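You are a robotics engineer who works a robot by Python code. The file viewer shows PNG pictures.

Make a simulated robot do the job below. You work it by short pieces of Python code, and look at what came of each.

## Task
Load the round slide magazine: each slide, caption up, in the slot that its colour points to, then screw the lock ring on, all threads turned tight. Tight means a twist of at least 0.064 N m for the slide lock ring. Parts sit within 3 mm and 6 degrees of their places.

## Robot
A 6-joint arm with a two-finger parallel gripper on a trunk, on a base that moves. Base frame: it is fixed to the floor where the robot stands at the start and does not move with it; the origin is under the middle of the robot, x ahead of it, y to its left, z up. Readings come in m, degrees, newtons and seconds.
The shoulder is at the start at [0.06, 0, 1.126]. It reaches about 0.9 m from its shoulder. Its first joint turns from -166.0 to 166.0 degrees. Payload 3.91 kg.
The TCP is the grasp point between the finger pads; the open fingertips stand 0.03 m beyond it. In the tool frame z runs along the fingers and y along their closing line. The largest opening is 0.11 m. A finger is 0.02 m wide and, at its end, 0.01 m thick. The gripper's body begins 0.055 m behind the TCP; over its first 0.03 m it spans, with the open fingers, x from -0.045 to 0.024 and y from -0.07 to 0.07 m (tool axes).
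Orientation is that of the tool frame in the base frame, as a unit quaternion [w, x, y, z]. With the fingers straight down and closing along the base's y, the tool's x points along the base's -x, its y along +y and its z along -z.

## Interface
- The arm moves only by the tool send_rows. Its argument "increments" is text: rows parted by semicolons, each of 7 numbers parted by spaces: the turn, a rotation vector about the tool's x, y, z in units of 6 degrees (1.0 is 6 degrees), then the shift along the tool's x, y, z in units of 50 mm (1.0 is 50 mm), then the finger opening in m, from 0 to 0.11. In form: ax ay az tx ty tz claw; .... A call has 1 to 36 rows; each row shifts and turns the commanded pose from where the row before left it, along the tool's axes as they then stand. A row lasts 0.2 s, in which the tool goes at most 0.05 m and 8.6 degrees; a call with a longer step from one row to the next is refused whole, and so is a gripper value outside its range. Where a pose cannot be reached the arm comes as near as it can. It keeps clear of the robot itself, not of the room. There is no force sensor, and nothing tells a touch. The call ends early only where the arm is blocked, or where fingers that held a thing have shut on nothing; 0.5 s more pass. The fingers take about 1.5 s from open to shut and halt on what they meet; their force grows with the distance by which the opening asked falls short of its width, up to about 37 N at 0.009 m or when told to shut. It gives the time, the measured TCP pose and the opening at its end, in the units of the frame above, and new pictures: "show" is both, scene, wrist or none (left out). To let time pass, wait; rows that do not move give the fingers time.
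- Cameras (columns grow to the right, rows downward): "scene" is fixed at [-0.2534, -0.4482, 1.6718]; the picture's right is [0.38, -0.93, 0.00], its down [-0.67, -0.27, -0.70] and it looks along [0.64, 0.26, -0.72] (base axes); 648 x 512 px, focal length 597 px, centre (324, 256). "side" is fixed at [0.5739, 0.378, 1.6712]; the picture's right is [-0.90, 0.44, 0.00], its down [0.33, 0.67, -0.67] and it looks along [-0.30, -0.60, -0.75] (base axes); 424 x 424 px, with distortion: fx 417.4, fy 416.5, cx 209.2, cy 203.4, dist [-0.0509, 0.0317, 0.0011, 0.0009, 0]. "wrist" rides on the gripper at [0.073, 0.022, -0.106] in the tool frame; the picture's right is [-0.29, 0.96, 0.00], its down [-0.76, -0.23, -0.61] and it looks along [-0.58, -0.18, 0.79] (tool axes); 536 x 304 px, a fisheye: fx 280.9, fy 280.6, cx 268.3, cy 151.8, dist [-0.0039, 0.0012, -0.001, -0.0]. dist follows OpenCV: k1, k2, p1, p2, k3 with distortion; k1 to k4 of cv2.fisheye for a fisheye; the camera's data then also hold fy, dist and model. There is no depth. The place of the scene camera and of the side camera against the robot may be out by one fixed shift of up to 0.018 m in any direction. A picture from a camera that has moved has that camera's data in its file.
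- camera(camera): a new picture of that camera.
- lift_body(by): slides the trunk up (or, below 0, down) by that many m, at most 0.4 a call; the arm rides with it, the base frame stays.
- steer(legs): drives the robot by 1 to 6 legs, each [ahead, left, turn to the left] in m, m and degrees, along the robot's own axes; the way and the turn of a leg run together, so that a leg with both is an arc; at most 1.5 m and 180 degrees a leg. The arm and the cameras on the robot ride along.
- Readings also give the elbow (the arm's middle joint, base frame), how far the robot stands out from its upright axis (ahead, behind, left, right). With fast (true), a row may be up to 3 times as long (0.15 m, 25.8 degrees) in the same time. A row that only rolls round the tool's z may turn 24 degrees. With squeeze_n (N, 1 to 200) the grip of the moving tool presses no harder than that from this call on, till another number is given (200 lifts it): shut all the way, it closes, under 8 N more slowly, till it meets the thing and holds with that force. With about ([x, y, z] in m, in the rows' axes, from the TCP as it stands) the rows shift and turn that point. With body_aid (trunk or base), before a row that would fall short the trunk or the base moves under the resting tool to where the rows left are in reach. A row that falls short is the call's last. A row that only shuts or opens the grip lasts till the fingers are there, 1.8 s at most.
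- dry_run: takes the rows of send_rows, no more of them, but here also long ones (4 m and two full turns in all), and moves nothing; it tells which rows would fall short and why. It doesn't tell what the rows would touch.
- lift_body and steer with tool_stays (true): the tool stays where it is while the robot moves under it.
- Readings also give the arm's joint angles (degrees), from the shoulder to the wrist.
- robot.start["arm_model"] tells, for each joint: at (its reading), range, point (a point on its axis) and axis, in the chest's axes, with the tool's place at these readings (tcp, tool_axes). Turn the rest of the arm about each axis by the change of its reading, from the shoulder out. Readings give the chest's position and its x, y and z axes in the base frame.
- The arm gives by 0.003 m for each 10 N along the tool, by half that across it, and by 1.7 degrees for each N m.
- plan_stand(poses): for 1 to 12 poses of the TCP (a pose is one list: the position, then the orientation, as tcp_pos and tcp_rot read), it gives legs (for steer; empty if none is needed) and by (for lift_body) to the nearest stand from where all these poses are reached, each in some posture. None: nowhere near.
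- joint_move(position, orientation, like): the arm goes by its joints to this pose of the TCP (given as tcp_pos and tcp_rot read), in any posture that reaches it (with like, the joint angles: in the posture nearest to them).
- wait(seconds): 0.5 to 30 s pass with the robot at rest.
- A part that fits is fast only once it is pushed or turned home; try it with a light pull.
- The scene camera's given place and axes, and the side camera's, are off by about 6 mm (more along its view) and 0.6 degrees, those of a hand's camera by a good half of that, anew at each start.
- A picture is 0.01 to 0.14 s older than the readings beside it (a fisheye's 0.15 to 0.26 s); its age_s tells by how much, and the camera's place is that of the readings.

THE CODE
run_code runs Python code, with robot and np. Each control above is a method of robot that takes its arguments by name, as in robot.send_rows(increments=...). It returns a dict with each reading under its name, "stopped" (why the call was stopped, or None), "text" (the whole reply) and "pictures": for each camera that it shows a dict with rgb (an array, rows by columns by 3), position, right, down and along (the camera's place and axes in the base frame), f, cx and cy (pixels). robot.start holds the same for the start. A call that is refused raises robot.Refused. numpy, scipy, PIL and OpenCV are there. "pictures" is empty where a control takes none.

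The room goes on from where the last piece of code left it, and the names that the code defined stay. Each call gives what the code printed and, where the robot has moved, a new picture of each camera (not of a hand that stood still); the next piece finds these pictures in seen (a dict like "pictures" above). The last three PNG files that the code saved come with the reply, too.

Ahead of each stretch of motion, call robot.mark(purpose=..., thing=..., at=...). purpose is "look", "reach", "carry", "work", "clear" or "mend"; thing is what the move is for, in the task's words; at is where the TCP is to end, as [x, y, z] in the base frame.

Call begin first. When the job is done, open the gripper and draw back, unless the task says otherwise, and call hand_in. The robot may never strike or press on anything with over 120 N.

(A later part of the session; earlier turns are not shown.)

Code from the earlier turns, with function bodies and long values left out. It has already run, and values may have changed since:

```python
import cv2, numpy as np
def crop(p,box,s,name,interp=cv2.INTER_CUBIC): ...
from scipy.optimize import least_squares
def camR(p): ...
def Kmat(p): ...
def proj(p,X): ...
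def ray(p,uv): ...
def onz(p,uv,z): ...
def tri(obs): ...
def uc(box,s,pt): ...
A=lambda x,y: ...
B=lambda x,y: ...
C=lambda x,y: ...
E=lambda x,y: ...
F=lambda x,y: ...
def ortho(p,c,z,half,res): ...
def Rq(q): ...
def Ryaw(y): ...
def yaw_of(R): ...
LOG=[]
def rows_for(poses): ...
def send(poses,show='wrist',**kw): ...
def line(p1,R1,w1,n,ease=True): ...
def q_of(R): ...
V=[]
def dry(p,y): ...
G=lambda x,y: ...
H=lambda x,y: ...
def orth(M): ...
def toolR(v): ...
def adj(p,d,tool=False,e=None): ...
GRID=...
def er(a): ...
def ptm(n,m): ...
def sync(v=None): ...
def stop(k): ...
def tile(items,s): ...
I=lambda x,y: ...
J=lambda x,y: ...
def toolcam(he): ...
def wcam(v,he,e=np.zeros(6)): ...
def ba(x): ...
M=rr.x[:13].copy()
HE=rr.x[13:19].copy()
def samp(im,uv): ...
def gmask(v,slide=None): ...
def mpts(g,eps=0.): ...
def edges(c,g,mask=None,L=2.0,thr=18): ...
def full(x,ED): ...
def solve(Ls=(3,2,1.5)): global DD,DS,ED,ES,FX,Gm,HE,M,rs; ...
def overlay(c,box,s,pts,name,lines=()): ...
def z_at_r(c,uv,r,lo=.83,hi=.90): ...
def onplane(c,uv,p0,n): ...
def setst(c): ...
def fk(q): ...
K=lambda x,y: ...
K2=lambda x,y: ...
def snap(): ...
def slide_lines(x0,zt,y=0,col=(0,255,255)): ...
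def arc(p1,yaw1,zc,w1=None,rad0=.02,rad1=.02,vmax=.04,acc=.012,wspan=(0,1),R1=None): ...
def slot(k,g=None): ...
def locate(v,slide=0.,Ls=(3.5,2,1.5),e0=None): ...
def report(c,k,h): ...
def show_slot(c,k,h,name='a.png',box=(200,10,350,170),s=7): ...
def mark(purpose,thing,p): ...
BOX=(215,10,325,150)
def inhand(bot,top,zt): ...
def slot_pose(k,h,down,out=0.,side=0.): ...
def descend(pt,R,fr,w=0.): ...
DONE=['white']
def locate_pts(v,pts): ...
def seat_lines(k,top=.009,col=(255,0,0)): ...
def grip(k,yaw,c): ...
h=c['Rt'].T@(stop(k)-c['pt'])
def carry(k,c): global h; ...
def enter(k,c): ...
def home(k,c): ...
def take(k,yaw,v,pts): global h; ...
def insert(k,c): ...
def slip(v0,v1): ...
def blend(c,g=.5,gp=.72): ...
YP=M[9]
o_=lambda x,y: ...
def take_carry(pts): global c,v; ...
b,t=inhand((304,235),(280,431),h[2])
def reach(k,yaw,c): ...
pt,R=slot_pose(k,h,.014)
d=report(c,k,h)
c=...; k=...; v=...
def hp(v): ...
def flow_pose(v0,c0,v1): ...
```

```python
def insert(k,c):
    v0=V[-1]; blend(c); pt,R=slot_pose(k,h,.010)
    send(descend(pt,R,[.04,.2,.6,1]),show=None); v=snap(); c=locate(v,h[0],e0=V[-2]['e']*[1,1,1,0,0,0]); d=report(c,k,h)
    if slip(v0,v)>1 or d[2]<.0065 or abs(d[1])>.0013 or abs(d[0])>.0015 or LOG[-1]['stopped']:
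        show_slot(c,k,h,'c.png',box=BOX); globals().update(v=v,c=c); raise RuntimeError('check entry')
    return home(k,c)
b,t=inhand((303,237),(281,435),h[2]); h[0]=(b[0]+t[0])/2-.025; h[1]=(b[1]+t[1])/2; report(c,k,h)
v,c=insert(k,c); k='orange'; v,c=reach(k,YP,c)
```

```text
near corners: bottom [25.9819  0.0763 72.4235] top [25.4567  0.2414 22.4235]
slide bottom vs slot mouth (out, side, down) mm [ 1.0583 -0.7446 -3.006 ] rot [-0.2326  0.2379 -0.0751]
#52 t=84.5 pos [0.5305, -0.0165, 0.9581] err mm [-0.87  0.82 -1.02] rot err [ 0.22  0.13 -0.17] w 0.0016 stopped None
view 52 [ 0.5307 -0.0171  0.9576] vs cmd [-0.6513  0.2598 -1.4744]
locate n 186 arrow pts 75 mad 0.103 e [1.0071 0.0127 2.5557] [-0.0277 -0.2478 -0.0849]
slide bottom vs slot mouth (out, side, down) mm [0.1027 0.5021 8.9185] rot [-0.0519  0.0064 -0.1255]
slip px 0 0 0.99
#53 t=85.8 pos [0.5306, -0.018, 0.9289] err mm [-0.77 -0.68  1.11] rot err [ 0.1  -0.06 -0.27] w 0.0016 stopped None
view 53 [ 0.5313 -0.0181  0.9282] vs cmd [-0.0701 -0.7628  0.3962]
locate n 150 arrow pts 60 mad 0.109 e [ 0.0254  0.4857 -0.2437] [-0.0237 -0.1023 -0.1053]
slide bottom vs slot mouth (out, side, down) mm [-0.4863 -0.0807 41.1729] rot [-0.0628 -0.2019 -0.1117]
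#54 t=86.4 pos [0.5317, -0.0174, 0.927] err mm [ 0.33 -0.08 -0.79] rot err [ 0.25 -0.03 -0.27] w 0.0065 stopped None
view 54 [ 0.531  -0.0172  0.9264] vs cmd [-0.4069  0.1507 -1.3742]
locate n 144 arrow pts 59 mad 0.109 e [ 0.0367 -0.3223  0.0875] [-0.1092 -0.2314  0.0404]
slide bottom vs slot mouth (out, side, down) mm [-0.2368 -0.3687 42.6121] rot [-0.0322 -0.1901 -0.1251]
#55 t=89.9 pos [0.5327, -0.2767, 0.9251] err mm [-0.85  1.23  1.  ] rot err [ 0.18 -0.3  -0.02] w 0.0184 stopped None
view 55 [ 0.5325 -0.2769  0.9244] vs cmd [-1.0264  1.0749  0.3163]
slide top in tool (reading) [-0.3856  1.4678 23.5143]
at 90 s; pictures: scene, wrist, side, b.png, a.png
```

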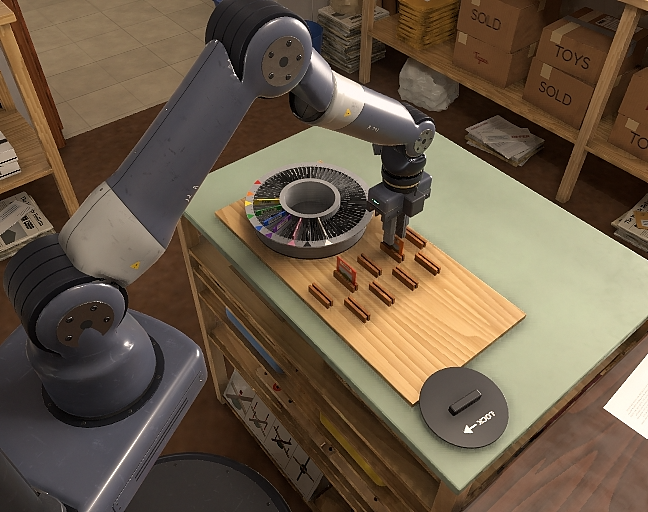

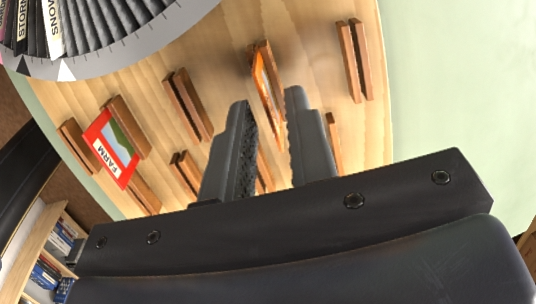

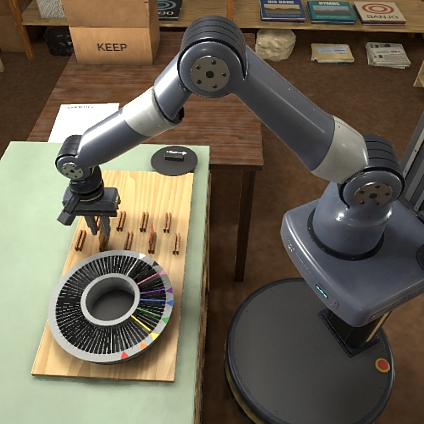

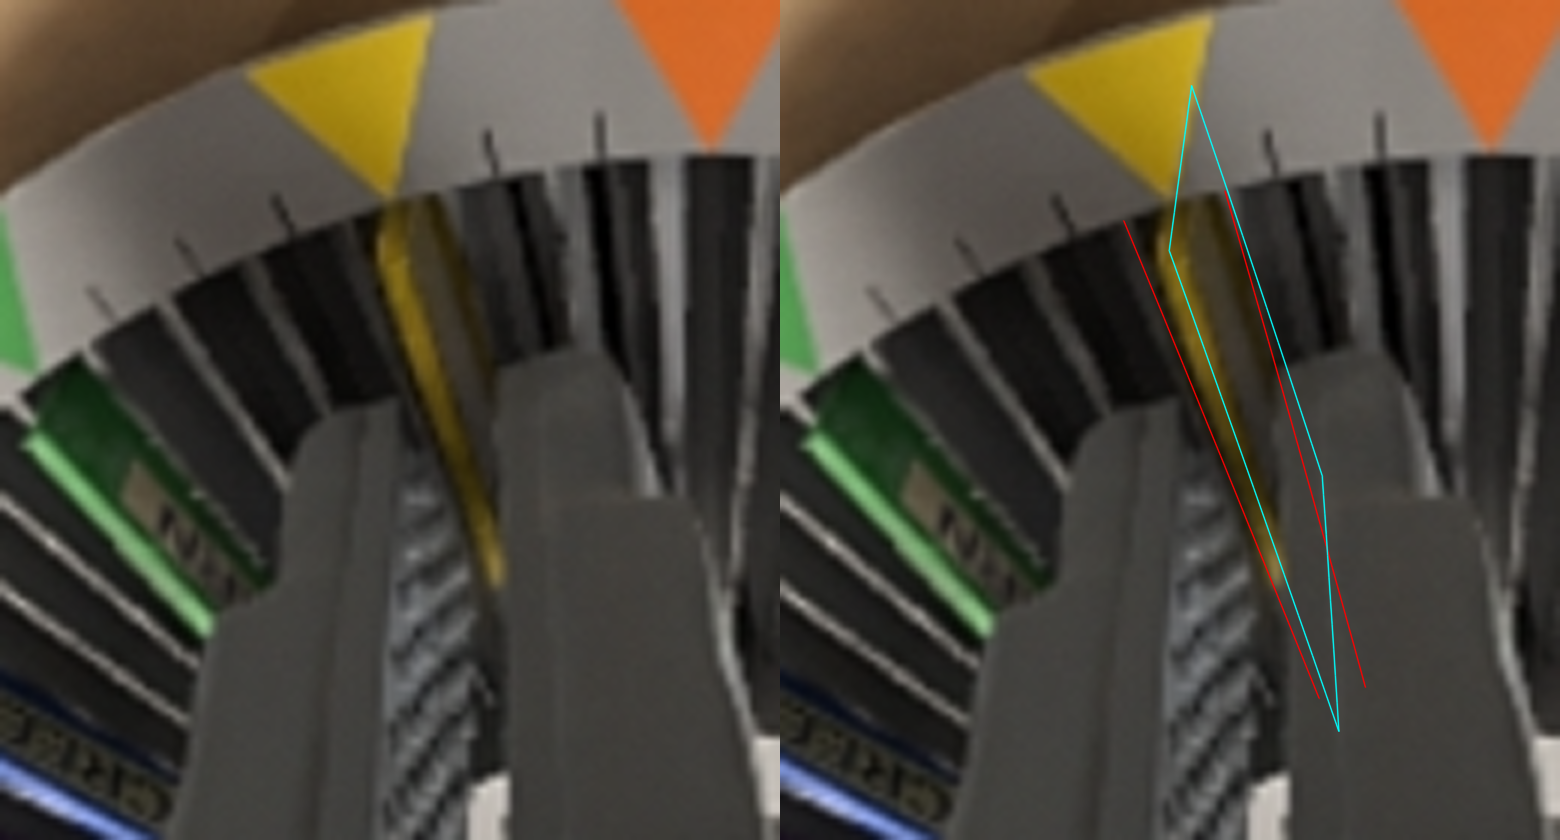

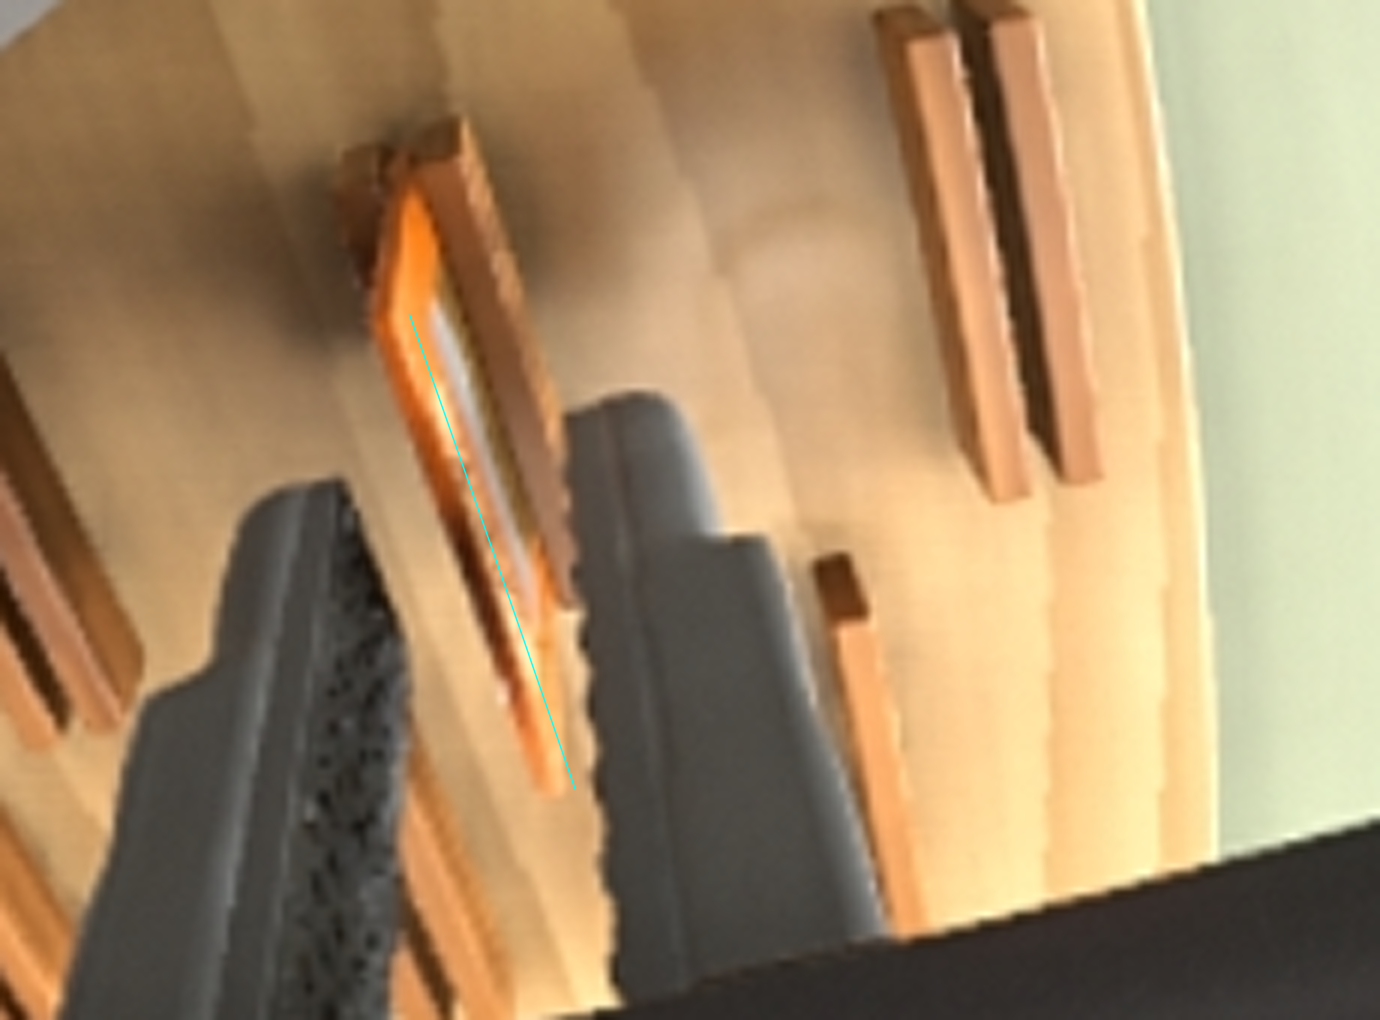

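```python
v,c=take(k,YP,v,{('orange',0):(385,317),('orange',1):(553,795),('red',0):(-642.5,687),('red',1):(-399.5,1025)})
```

```text
res [-0.1 -0.   0.3 -0.   0.1  0.5  0.2 -0.6] e [ 1.1819 -1.5153 -1.1732] top in tool [ 0.3623 -0.3146 22.3429]
#56 t=90.9 pos [0.533, -0.2767, 0.9256] err mm [-0.7   1.67  2.35] rot err [ 0.25 -0.21 -0.07] w 0.0013 stopped None
view 56 [ 0.5328 -0.2768  0.9249] vs cmd [-0.9161  1.519   1.6897]
flow n 9 [-0.  -0.   0.1 -0.  -0.1 -0.3  0.7  0.5  0.  -0.1 -0.2 -0.1  0.1  0.2 -0.1  0.  -0.   0. ] top in tool [ 0.0786  0.0977 23.1789]
at 91 s; pictures: scene, wrist, side, a.png
```

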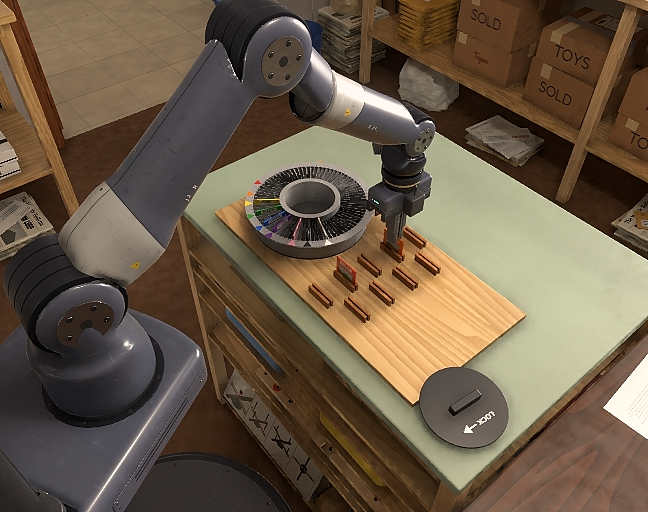

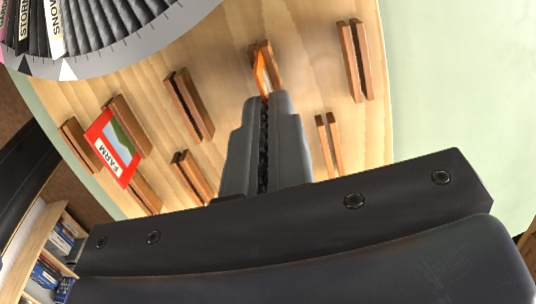

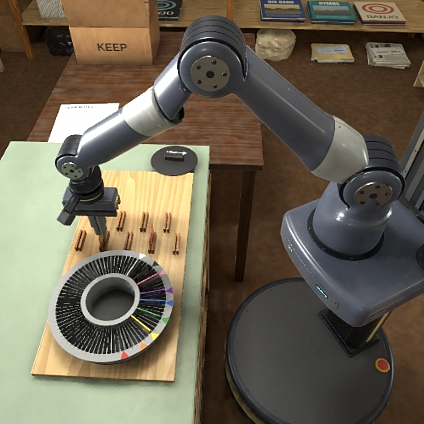

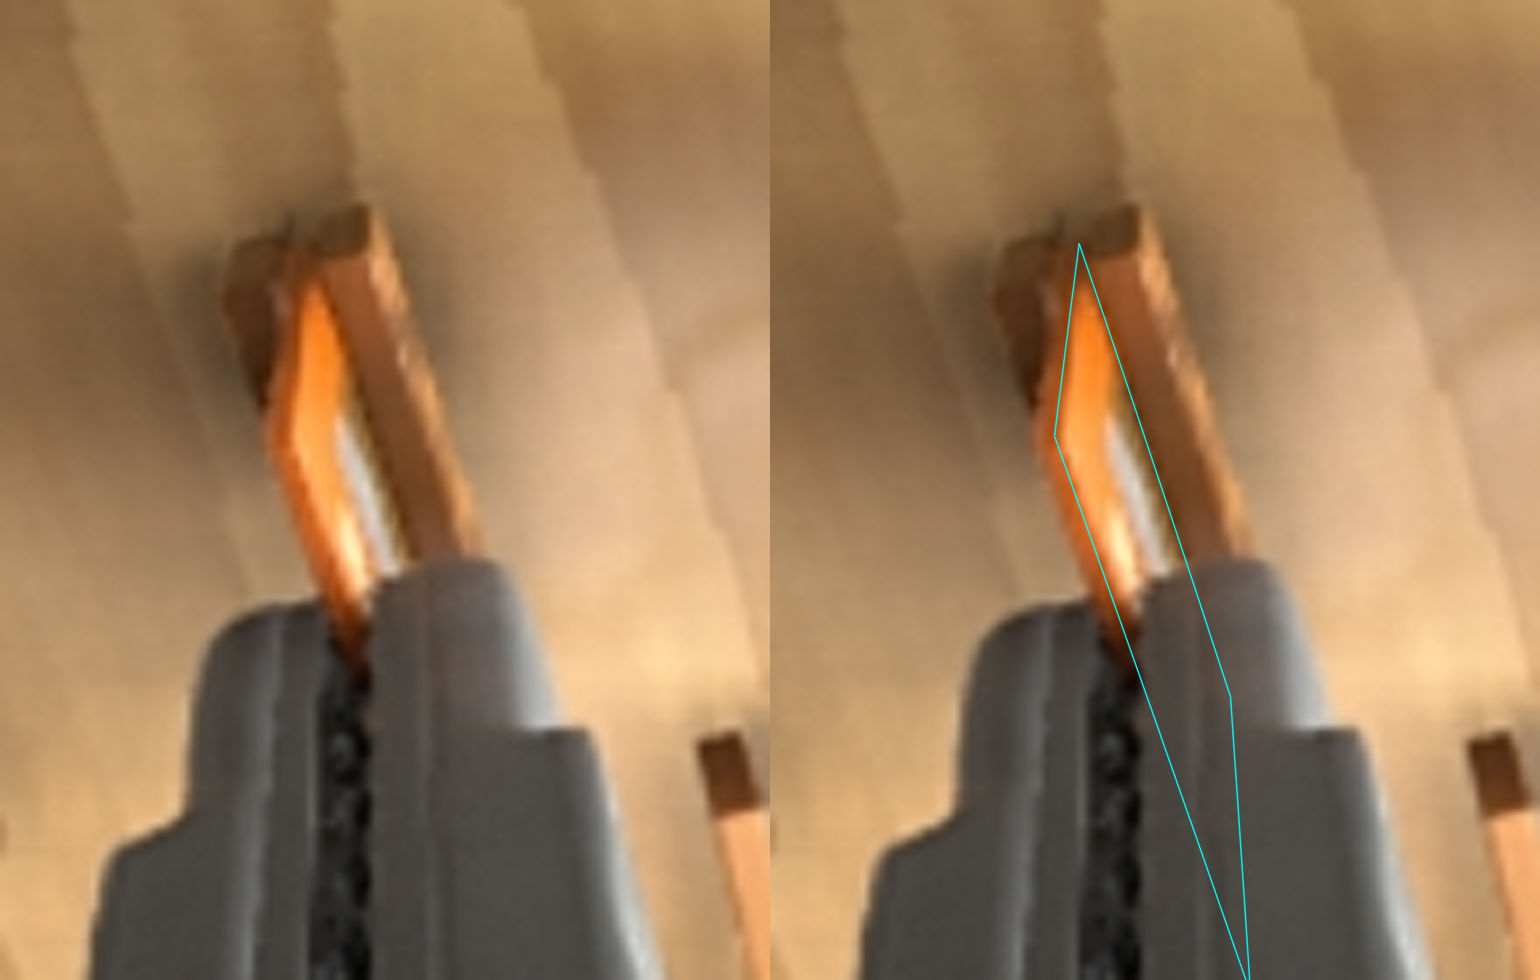

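```python
h[0]+=.0003; v,c=carry(k,c)
```

```text
#57 t=94.5 pos [0.5496, -0.0091, 0.9845] err mm [-0.51  1.2   0.63] rot err [ 0.16  0.02 -0.12] w 0.0014 stopped None
view 57 [ 0.5493 -0.0094  0.9837] vs cmd [-0.7662  0.9325 -0.1732]
locate n 204 arrow pts 73 mad 0.1 e [ 0.831  -0.1383  0.7826] [ 0.0218 -0.1439 -0.0302]
slide bottom vs slot mouth (out, side, down) mm [  1.1671   0.3684 -14.6107] rot [-0.1114  0.0807  0.0181]
#58 t=95.6 pos [0.5494, -0.0111, 0.9713] err mm [-0.73 -0.7  -1.07] rot err [ 0.16  0.02 -0.12] w 0.0014 stopped None
view 58 [ 0.549  -0.0112  0.9713] vs cmd [-1.135  -0.7856 -1.0943]
locate n 189 arrow pts 70 mad 0.104 e [0.6977 0.6004 0.9946] [-0.013  -0.1584 -0.0416]
slide bottom vs slot mouth (out, side, down) mm [ 0.2262 -0.3787 -2.4014] rot [-0.0681  0.0925  0.0195]
at 96 s; pictures: scene, wrist, side, a.png
```

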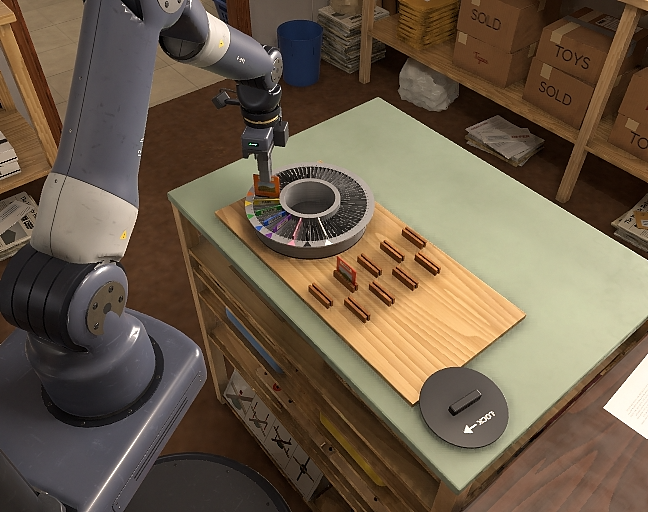

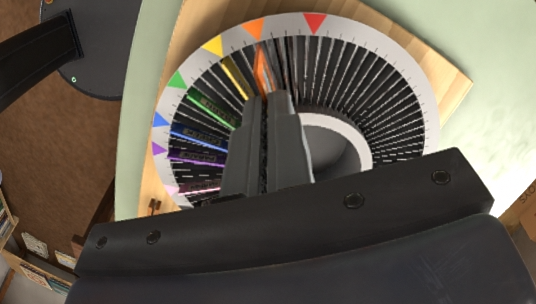

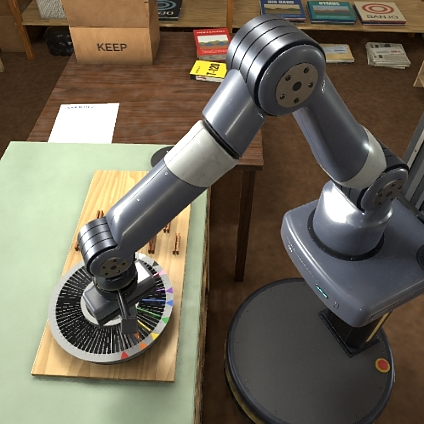

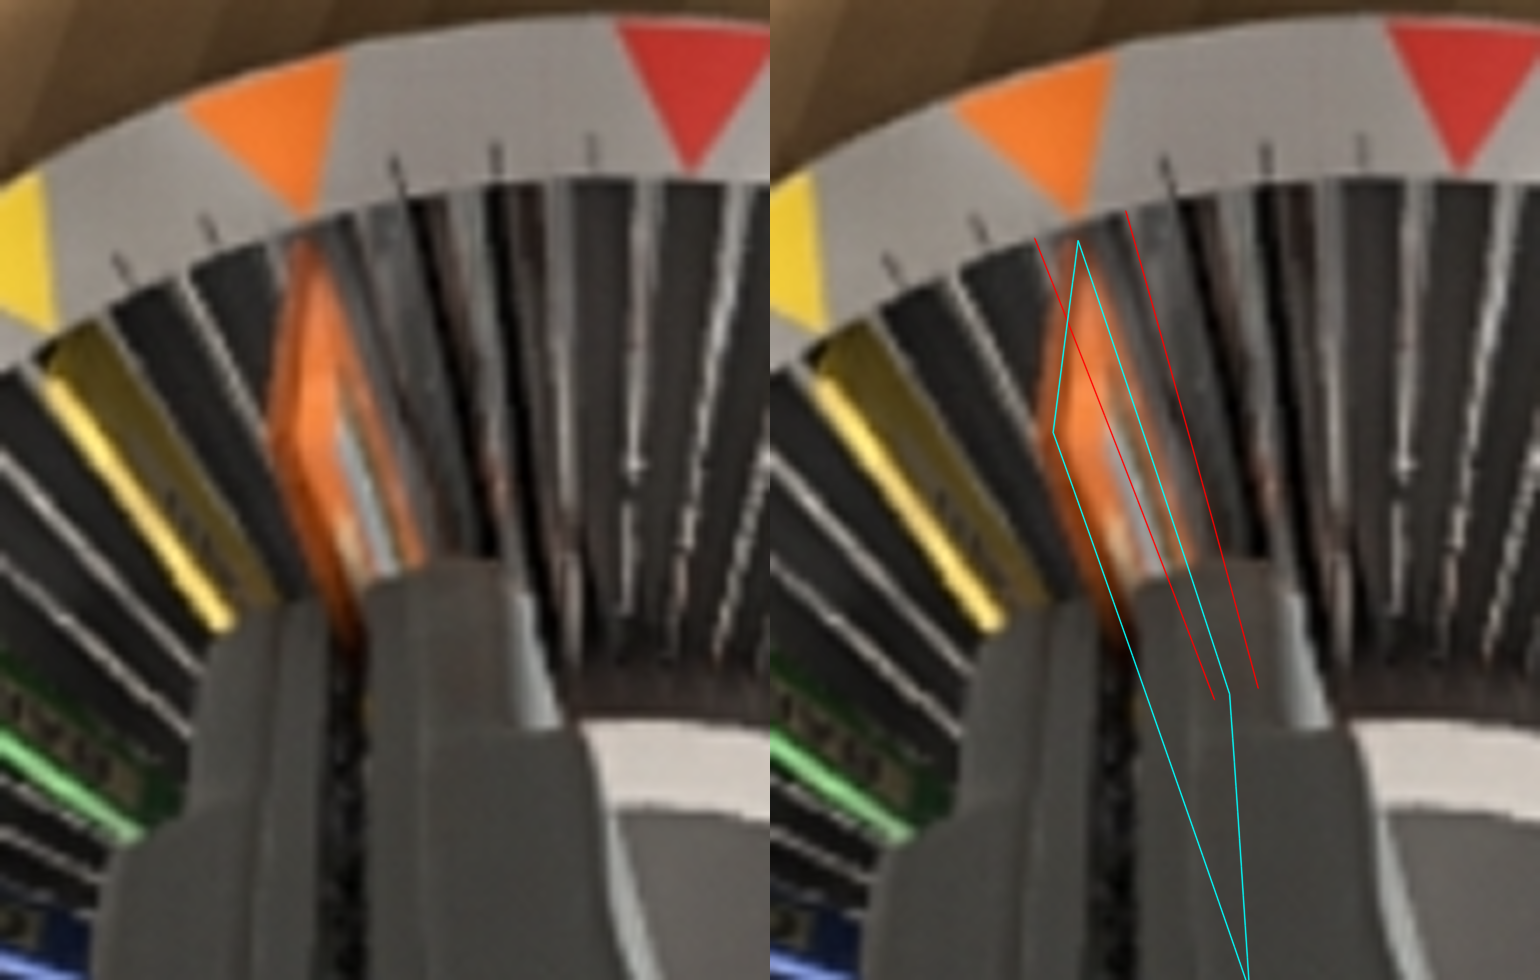

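```python
h[0]+=.0001; h[1]=.0002
v,c=insert(k,c); k='red'; v,c=reach(k,YP,c)
```

```text
#59 t=96.7 pos [0.55, -0.0107, 0.9584] err mm [-0.29 -0.03 -1.47] rot err [ 0.16  0.02 -0.12] w 0.0014 stopped None
view 59 [ 0.5495 -0.0114  0.9586] vs cmd [-0.828  -0.7447 -1.2756]
locate n 174 arrow pts 64 mad 0.104 e [1.1452 0.7203 1.5867] [-0.0479 -0.1175 -0.0662]
slide bottom vs slot mouth (out, side, down) mm [-0.0586  0.3877  9.6884] rot [-0.0643  0.0237  0.0158]
slip px 0 1 0.99
#60 t=97.8 pos [0.5504, -0.0112, 0.9283] err mm [ 0.11 -0.53 -0.07] rot err [ 0.    0.   -0.12] w 0.0014 stopped None
view 60 [ 0.5496 -0.0107  0.9282] vs cmd [-0.6764 -0.0525 -0.138 ]
locate n 139 arrow pts 54 mad 0.188 e [ 0.2941 -0.2863  2.9044] [-0.0725 -0.2361  0.0081]
slide bottom vs slot mouth (out, side, down) mm [-0.1673 -0.1918 38.7319] rot [-0.1969  0.0675  0.0174]
#61 t=98.4 pos [0.5493, -0.0103, 0.9263] err mm [-0.99  0.37 -2.07] rot err [ 0.18 -0.14 -0.12] w 0.007 stopped None
view 61 [ 0.5495 -0.0109  0.9267] vs cmd [-0.7405 -0.2045 -1.7027]
locate n 134 arrow pts 54 mad 0.124 e [ 0.1509  0.0299 -0.073 ] [-0.0195 -0.1281 -0.0592]
slide bottom vs slot mouth (out, side, down) mm [-0.1581 -0.4298 43.2757] rot [-0.1433 -0.0845  0.001 ]
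#62 t=101.5 pos [0.4334, -0.2222, 0.9252] err mm [1.48 0.13 1.1 ] rot err [ 0.06 -0.1  -0.27] w 0.0188 stopped None
view 62 [ 0.4329 -0.2228  0.925 ] vs cmd [ 0.9708 -0.5164  0.9027]
slide top in tool (reading) [ 0.0226 -1.0828 24.1034]
at 102 s; pictures: scene, wrist, side, b.png, a.png
```

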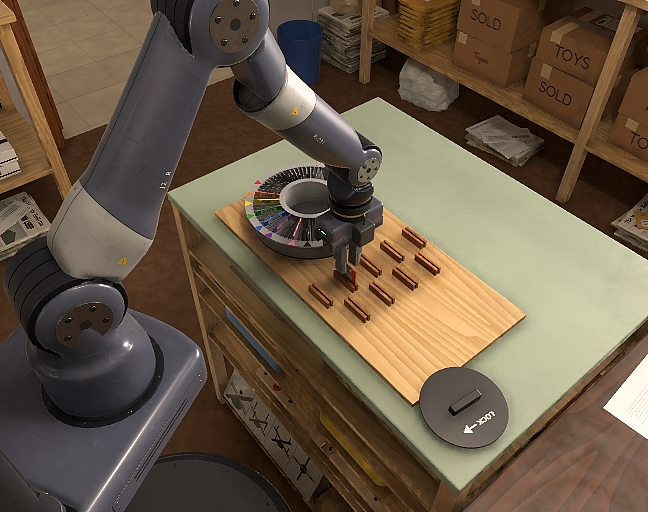

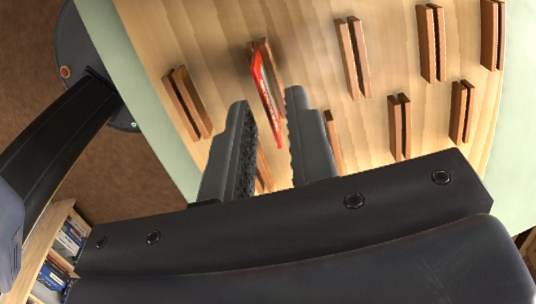

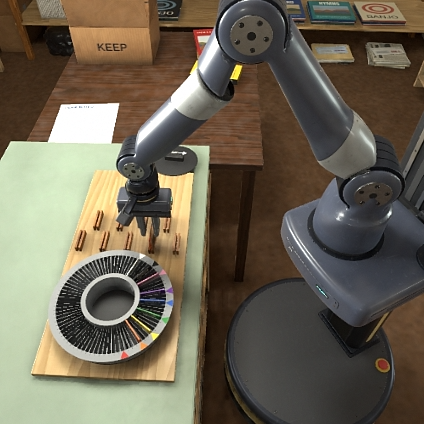

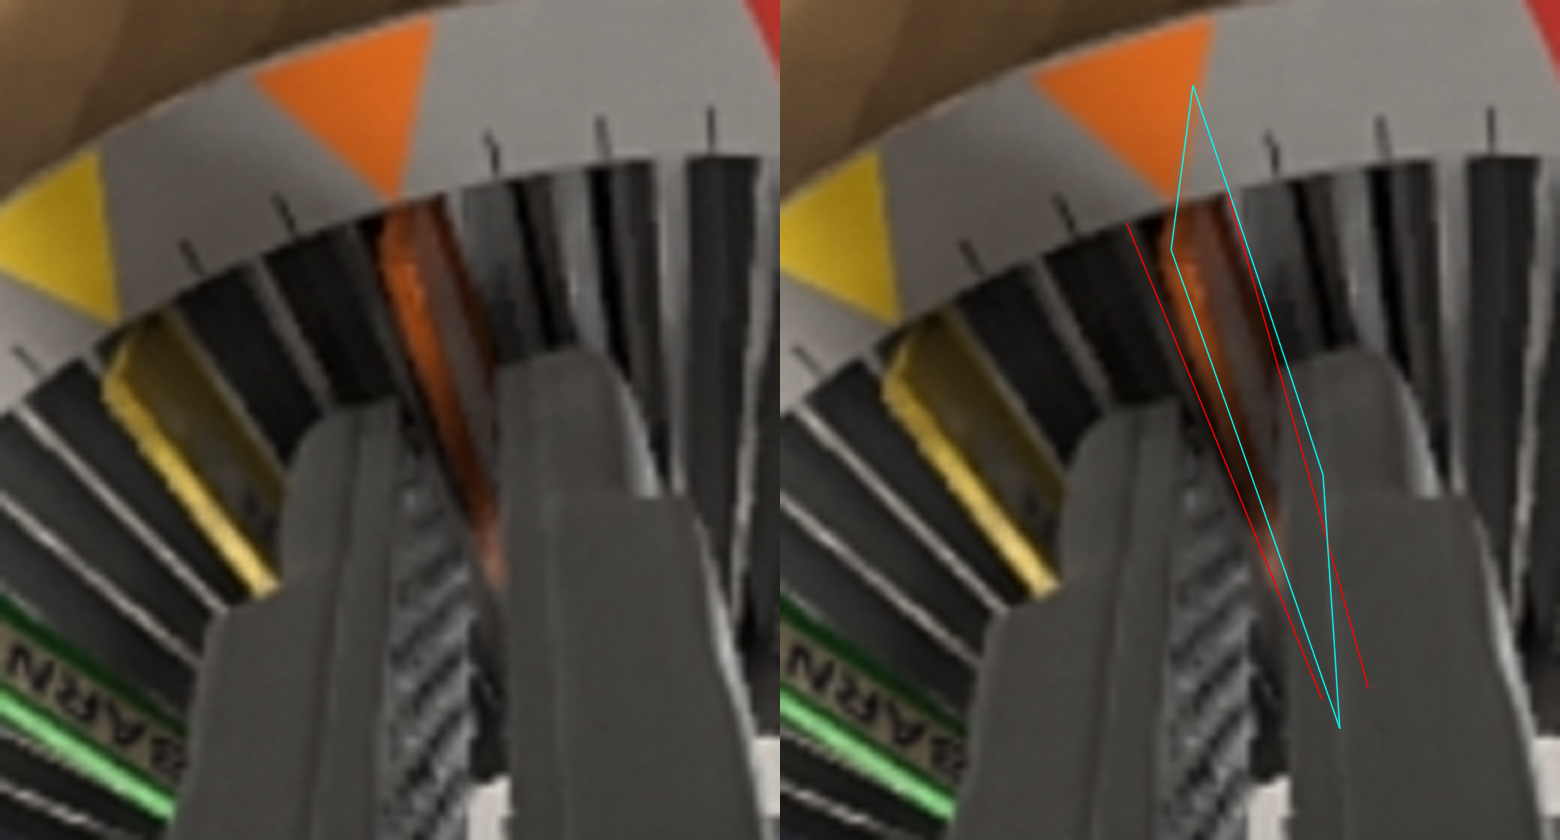

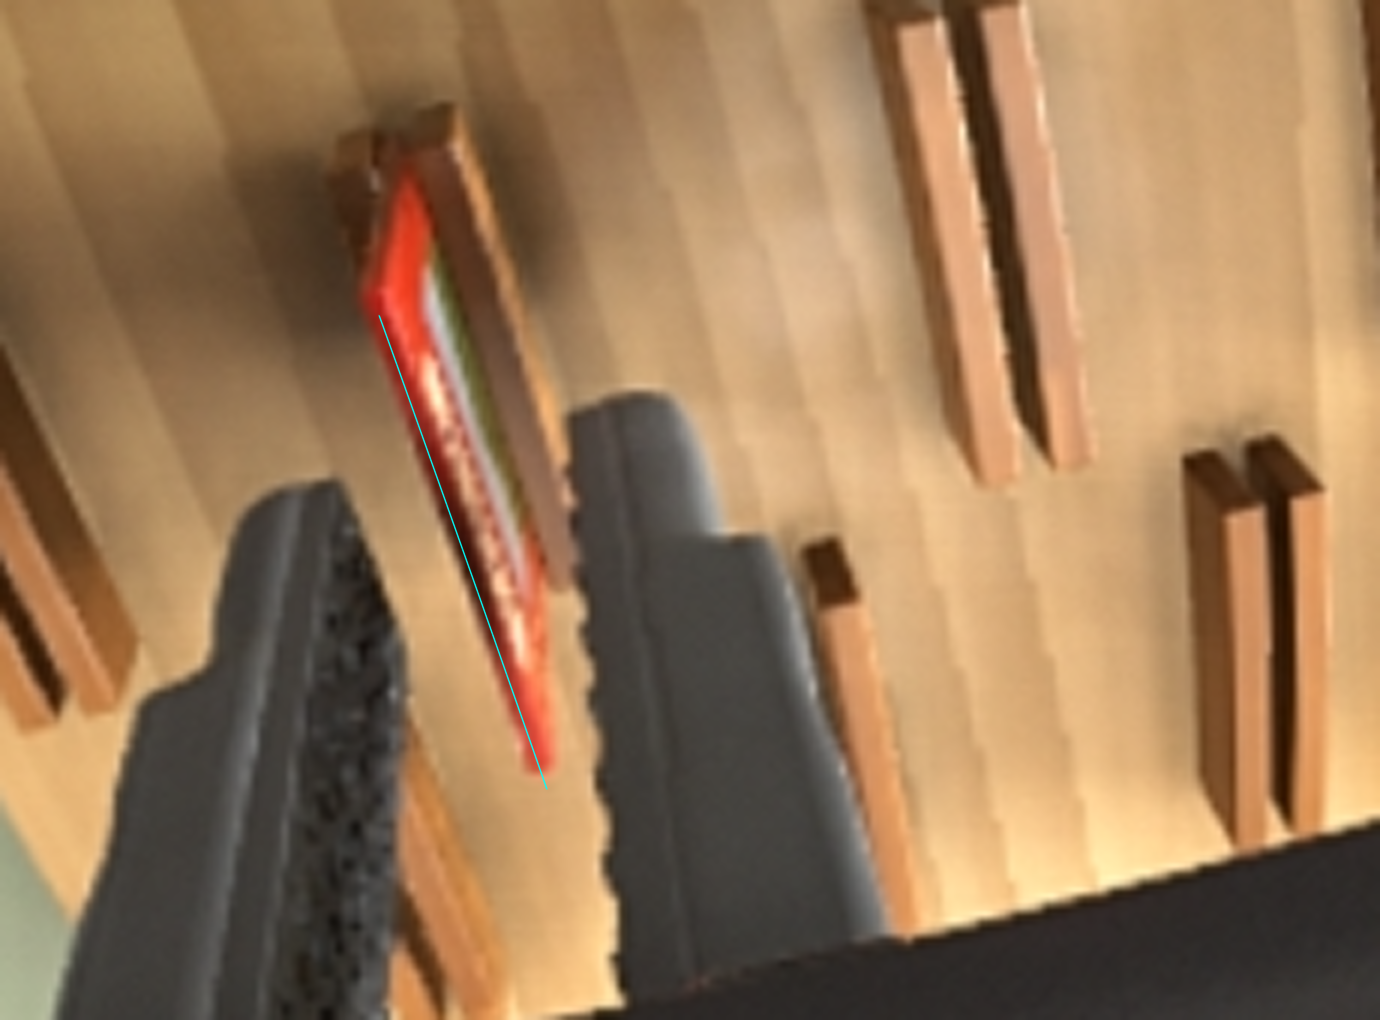

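```python
v,c=take(k,YP,v,{('red',0):(373,294),('red',1):(539,773)})
```

```text
res [-0.2  0.3  0.3 -0.1] e [-0.6667 -1.4117  0.5862] top in tool [ 1.5838 -1.1705 24.6875]
#63 t=102.6 pos [0.4314, -0.2222, 0.9259] err mm [0.47 1.36 0.31] rot err [ 0.18 -0.06 -0.1 ] w 0.0013 stopped None
view 63 [ 0.4311 -0.222   0.9257] vs cmd [0.1375 1.5841 0.1369]
flow n 9 [ 0.   0.   0.1  0.1 -0.  -0.2 -0.1 -0.  -0.1 -0.2 -0.   0.   0.   0.   0.  -0.   0.1  0.3] top in tool [ 0.2713  0.6096 24.3372]
at 103 s; pictures: scene, wrist, side, a.png
```

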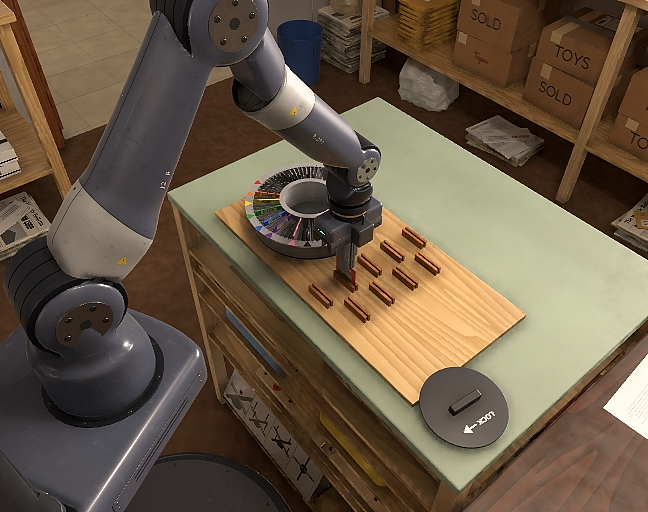

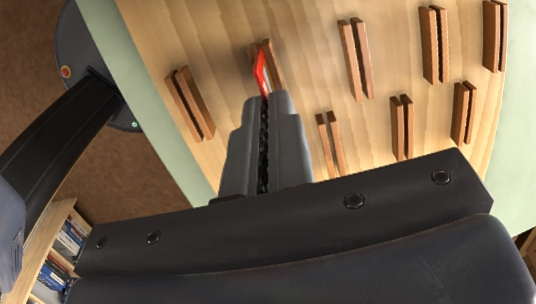

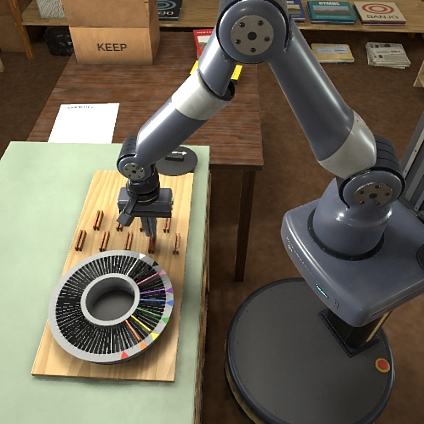

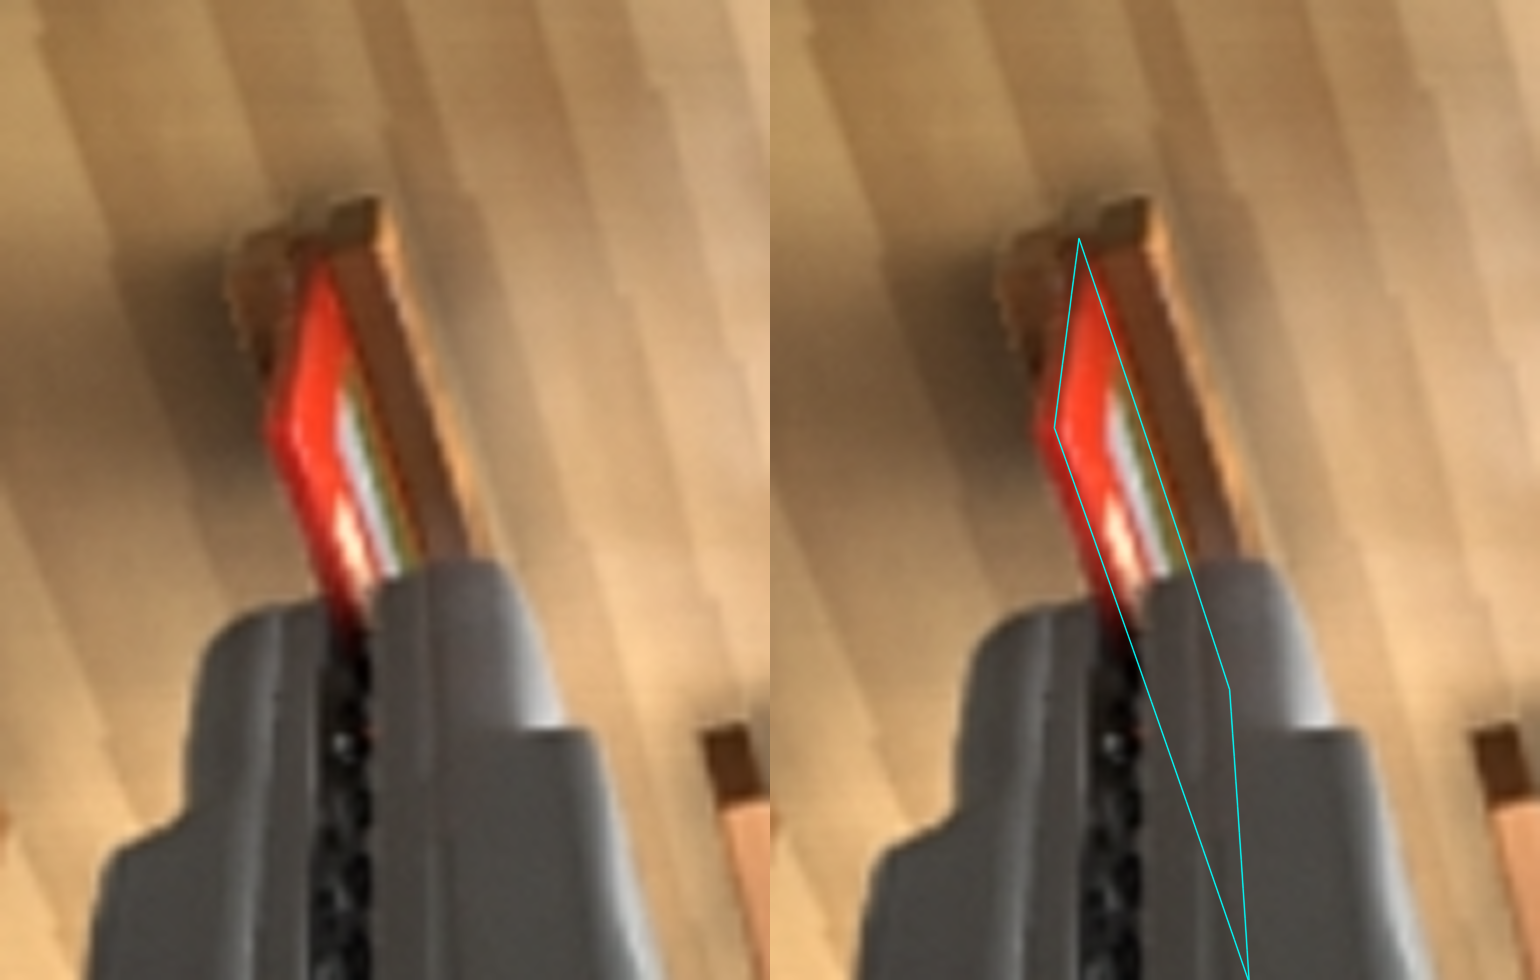

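```python
h[0]+=.0002; v,c=carry(k,c)
```

```text
#64 t=105.9 pos [0.5766, -0.0076, 0.9858] err mm [-0.36  1.38  0.77] rot err [-0.01 -0.16  0.13] w 0.0016 stopped None
view 64 [ 0.5767 -0.0081  0.9846] vs cmd [-0.2684  0.9278 -0.4451]
locate n 186 arrow pts 60 mad 0.106 e [1.4462 0.7939 0.2804] [ 0.038  -0.0464 -0.1193]
slide bottom vs slot mouth (out, side, down) mm [  2.0878   1.1415 -13.8358] rot [-0.1192 -0.0382  0.2124]
#65 t=106.8 pos [0.5753, -0.0101, 0.9734] err mm [-1.65 -1.02 -0.13] rot err [ 0.08 -0.09  0.13] w 0.0016 stopped None
view 65 [ 0.5758 -0.0098  0.9726] vs cmd [-1.1106 -0.6709 -0.902 ]
locate n 183 arrow pts 60 mad 0.102 e [1.007  0.0205 3.8079] [-0.0751 -0.1431 -0.0489]
slide bottom vs slot mouth (out, side, down) mm [-0.4731  0.0961 -5.4064] rot [-0.098  -0.0108  0.2183]
at 107 s; pictures: scene, wrist, side, a.png
```

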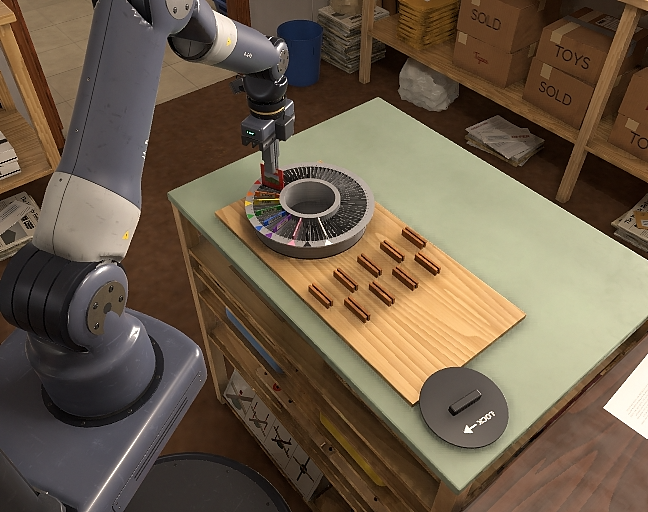

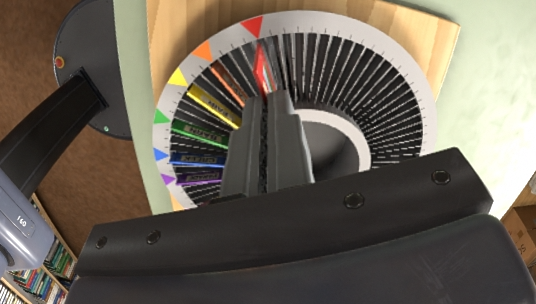

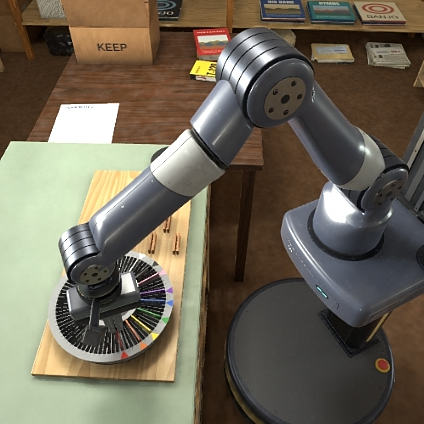

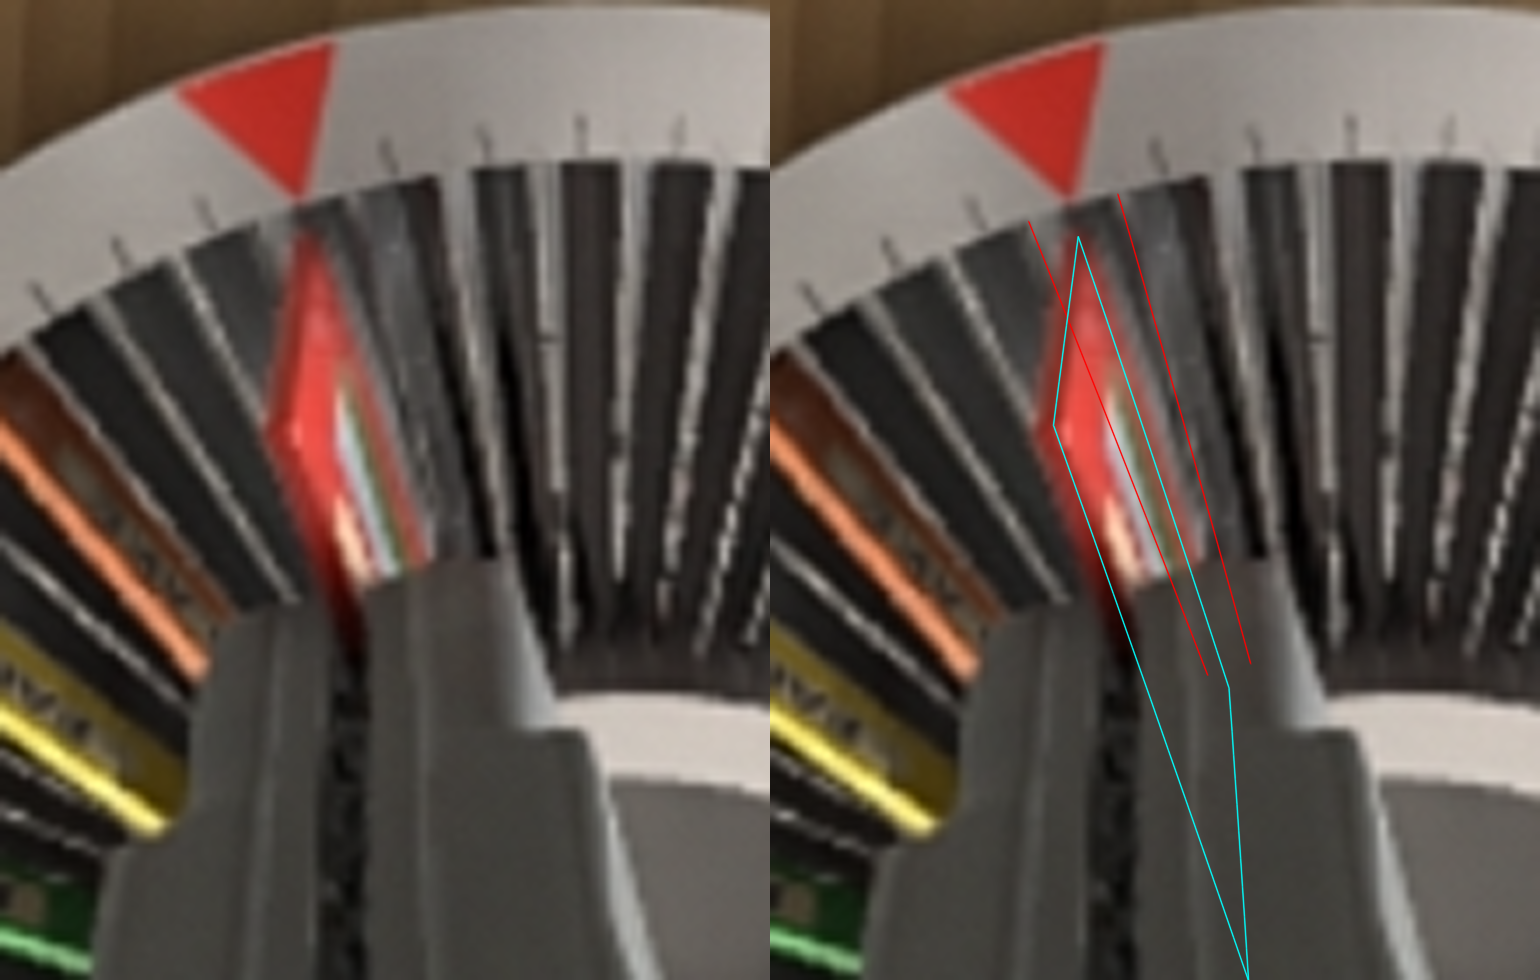

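```python
h[0]+=.0002; v=snap(); c=locate(v,h[0]); d=report(c,k,h)
assert abs(d[0])<.001 and abs(d[1])<.001
v,c=insert(k,c)
```

```text
view 66 [ 0.5758 -0.0098  0.9726] vs cmd [-1.1106 -0.6709 -0.902 ]
locate n 184 arrow pts 60 mad 0.102 e [ 1.0455 -0.0128  3.8135] [-0.05   -0.1227 -0.0537]
slide bottom vs slot mouth (out, side, down) mm [-0.2726  0.109  -5.4121] rot [-0.075   0.0119  0.2231]
#66 t=107.9 pos [0.577, -0.0107, 0.9594] err mm [ 0.09 -1.22 -1.63] rot err [ 0.08 -0.09  0.13] w 0.0016 stopped None
view 67 [ 0.5764 -0.0103  0.9591] vs cmd [-0.5384 -0.82   -1.9465]
locate n 169 arrow pts 58 mad 0.105 e [0.3756 0.2905 3.7807] [ 0.0651 -0.1351 -0.0427]
slide bottom vs slot mouth (out, side, down) mm [-0.5177  0.0742  8.1646] rot [-0.1358  0.0215  0.2392]
slip px 0 1 0.99
#67 t=109.2 pos [0.5772, -0.0098, 0.93] err mm [ 0.29 -0.32  0.47] rot err [-0.24  0.09 -0.44] w 0.0016 stopped None
view 68 [ 0.5775 -0.0098  0.9295] vs cmd [ 0.5448 -0.2932 -0.0361]
locate n 130 arrow pts 44 mad 0.109 e [-0.4891  0.4985  0.1209] [ 0.1977 -0.0081 -0.1077]
slide bottom vs slot mouth (out, side, down) mm [ 0.4319  0.1631 41.4122] rot [-0.1026  0.1698 -0.2386]
#68 t=110.0 pos [0.5763, -0.0098, 0.9274] err mm [-0.61 -0.32 -2.13] rot err [ 0.16 -0.01 -0.36] w 0.0091 stopped None
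view 69 [ 0.5762 -0.0097  0.927 ] vs cmd [-0.6955 -0.2571 -2.5263]
locate n 124 arrow pts 44 mad 0.185 e [-0.1659  0.0031 -0.1951] [ 0.2057 -0.0357 -0.0673]
slide bottom vs slot mouth (out, side, down) mm [-0.0488 -0.9341 44.2185] rot [ 0.0789  0.228  -0.1921]
at 110 s; pictures: scene, wrist, side, b.png
```

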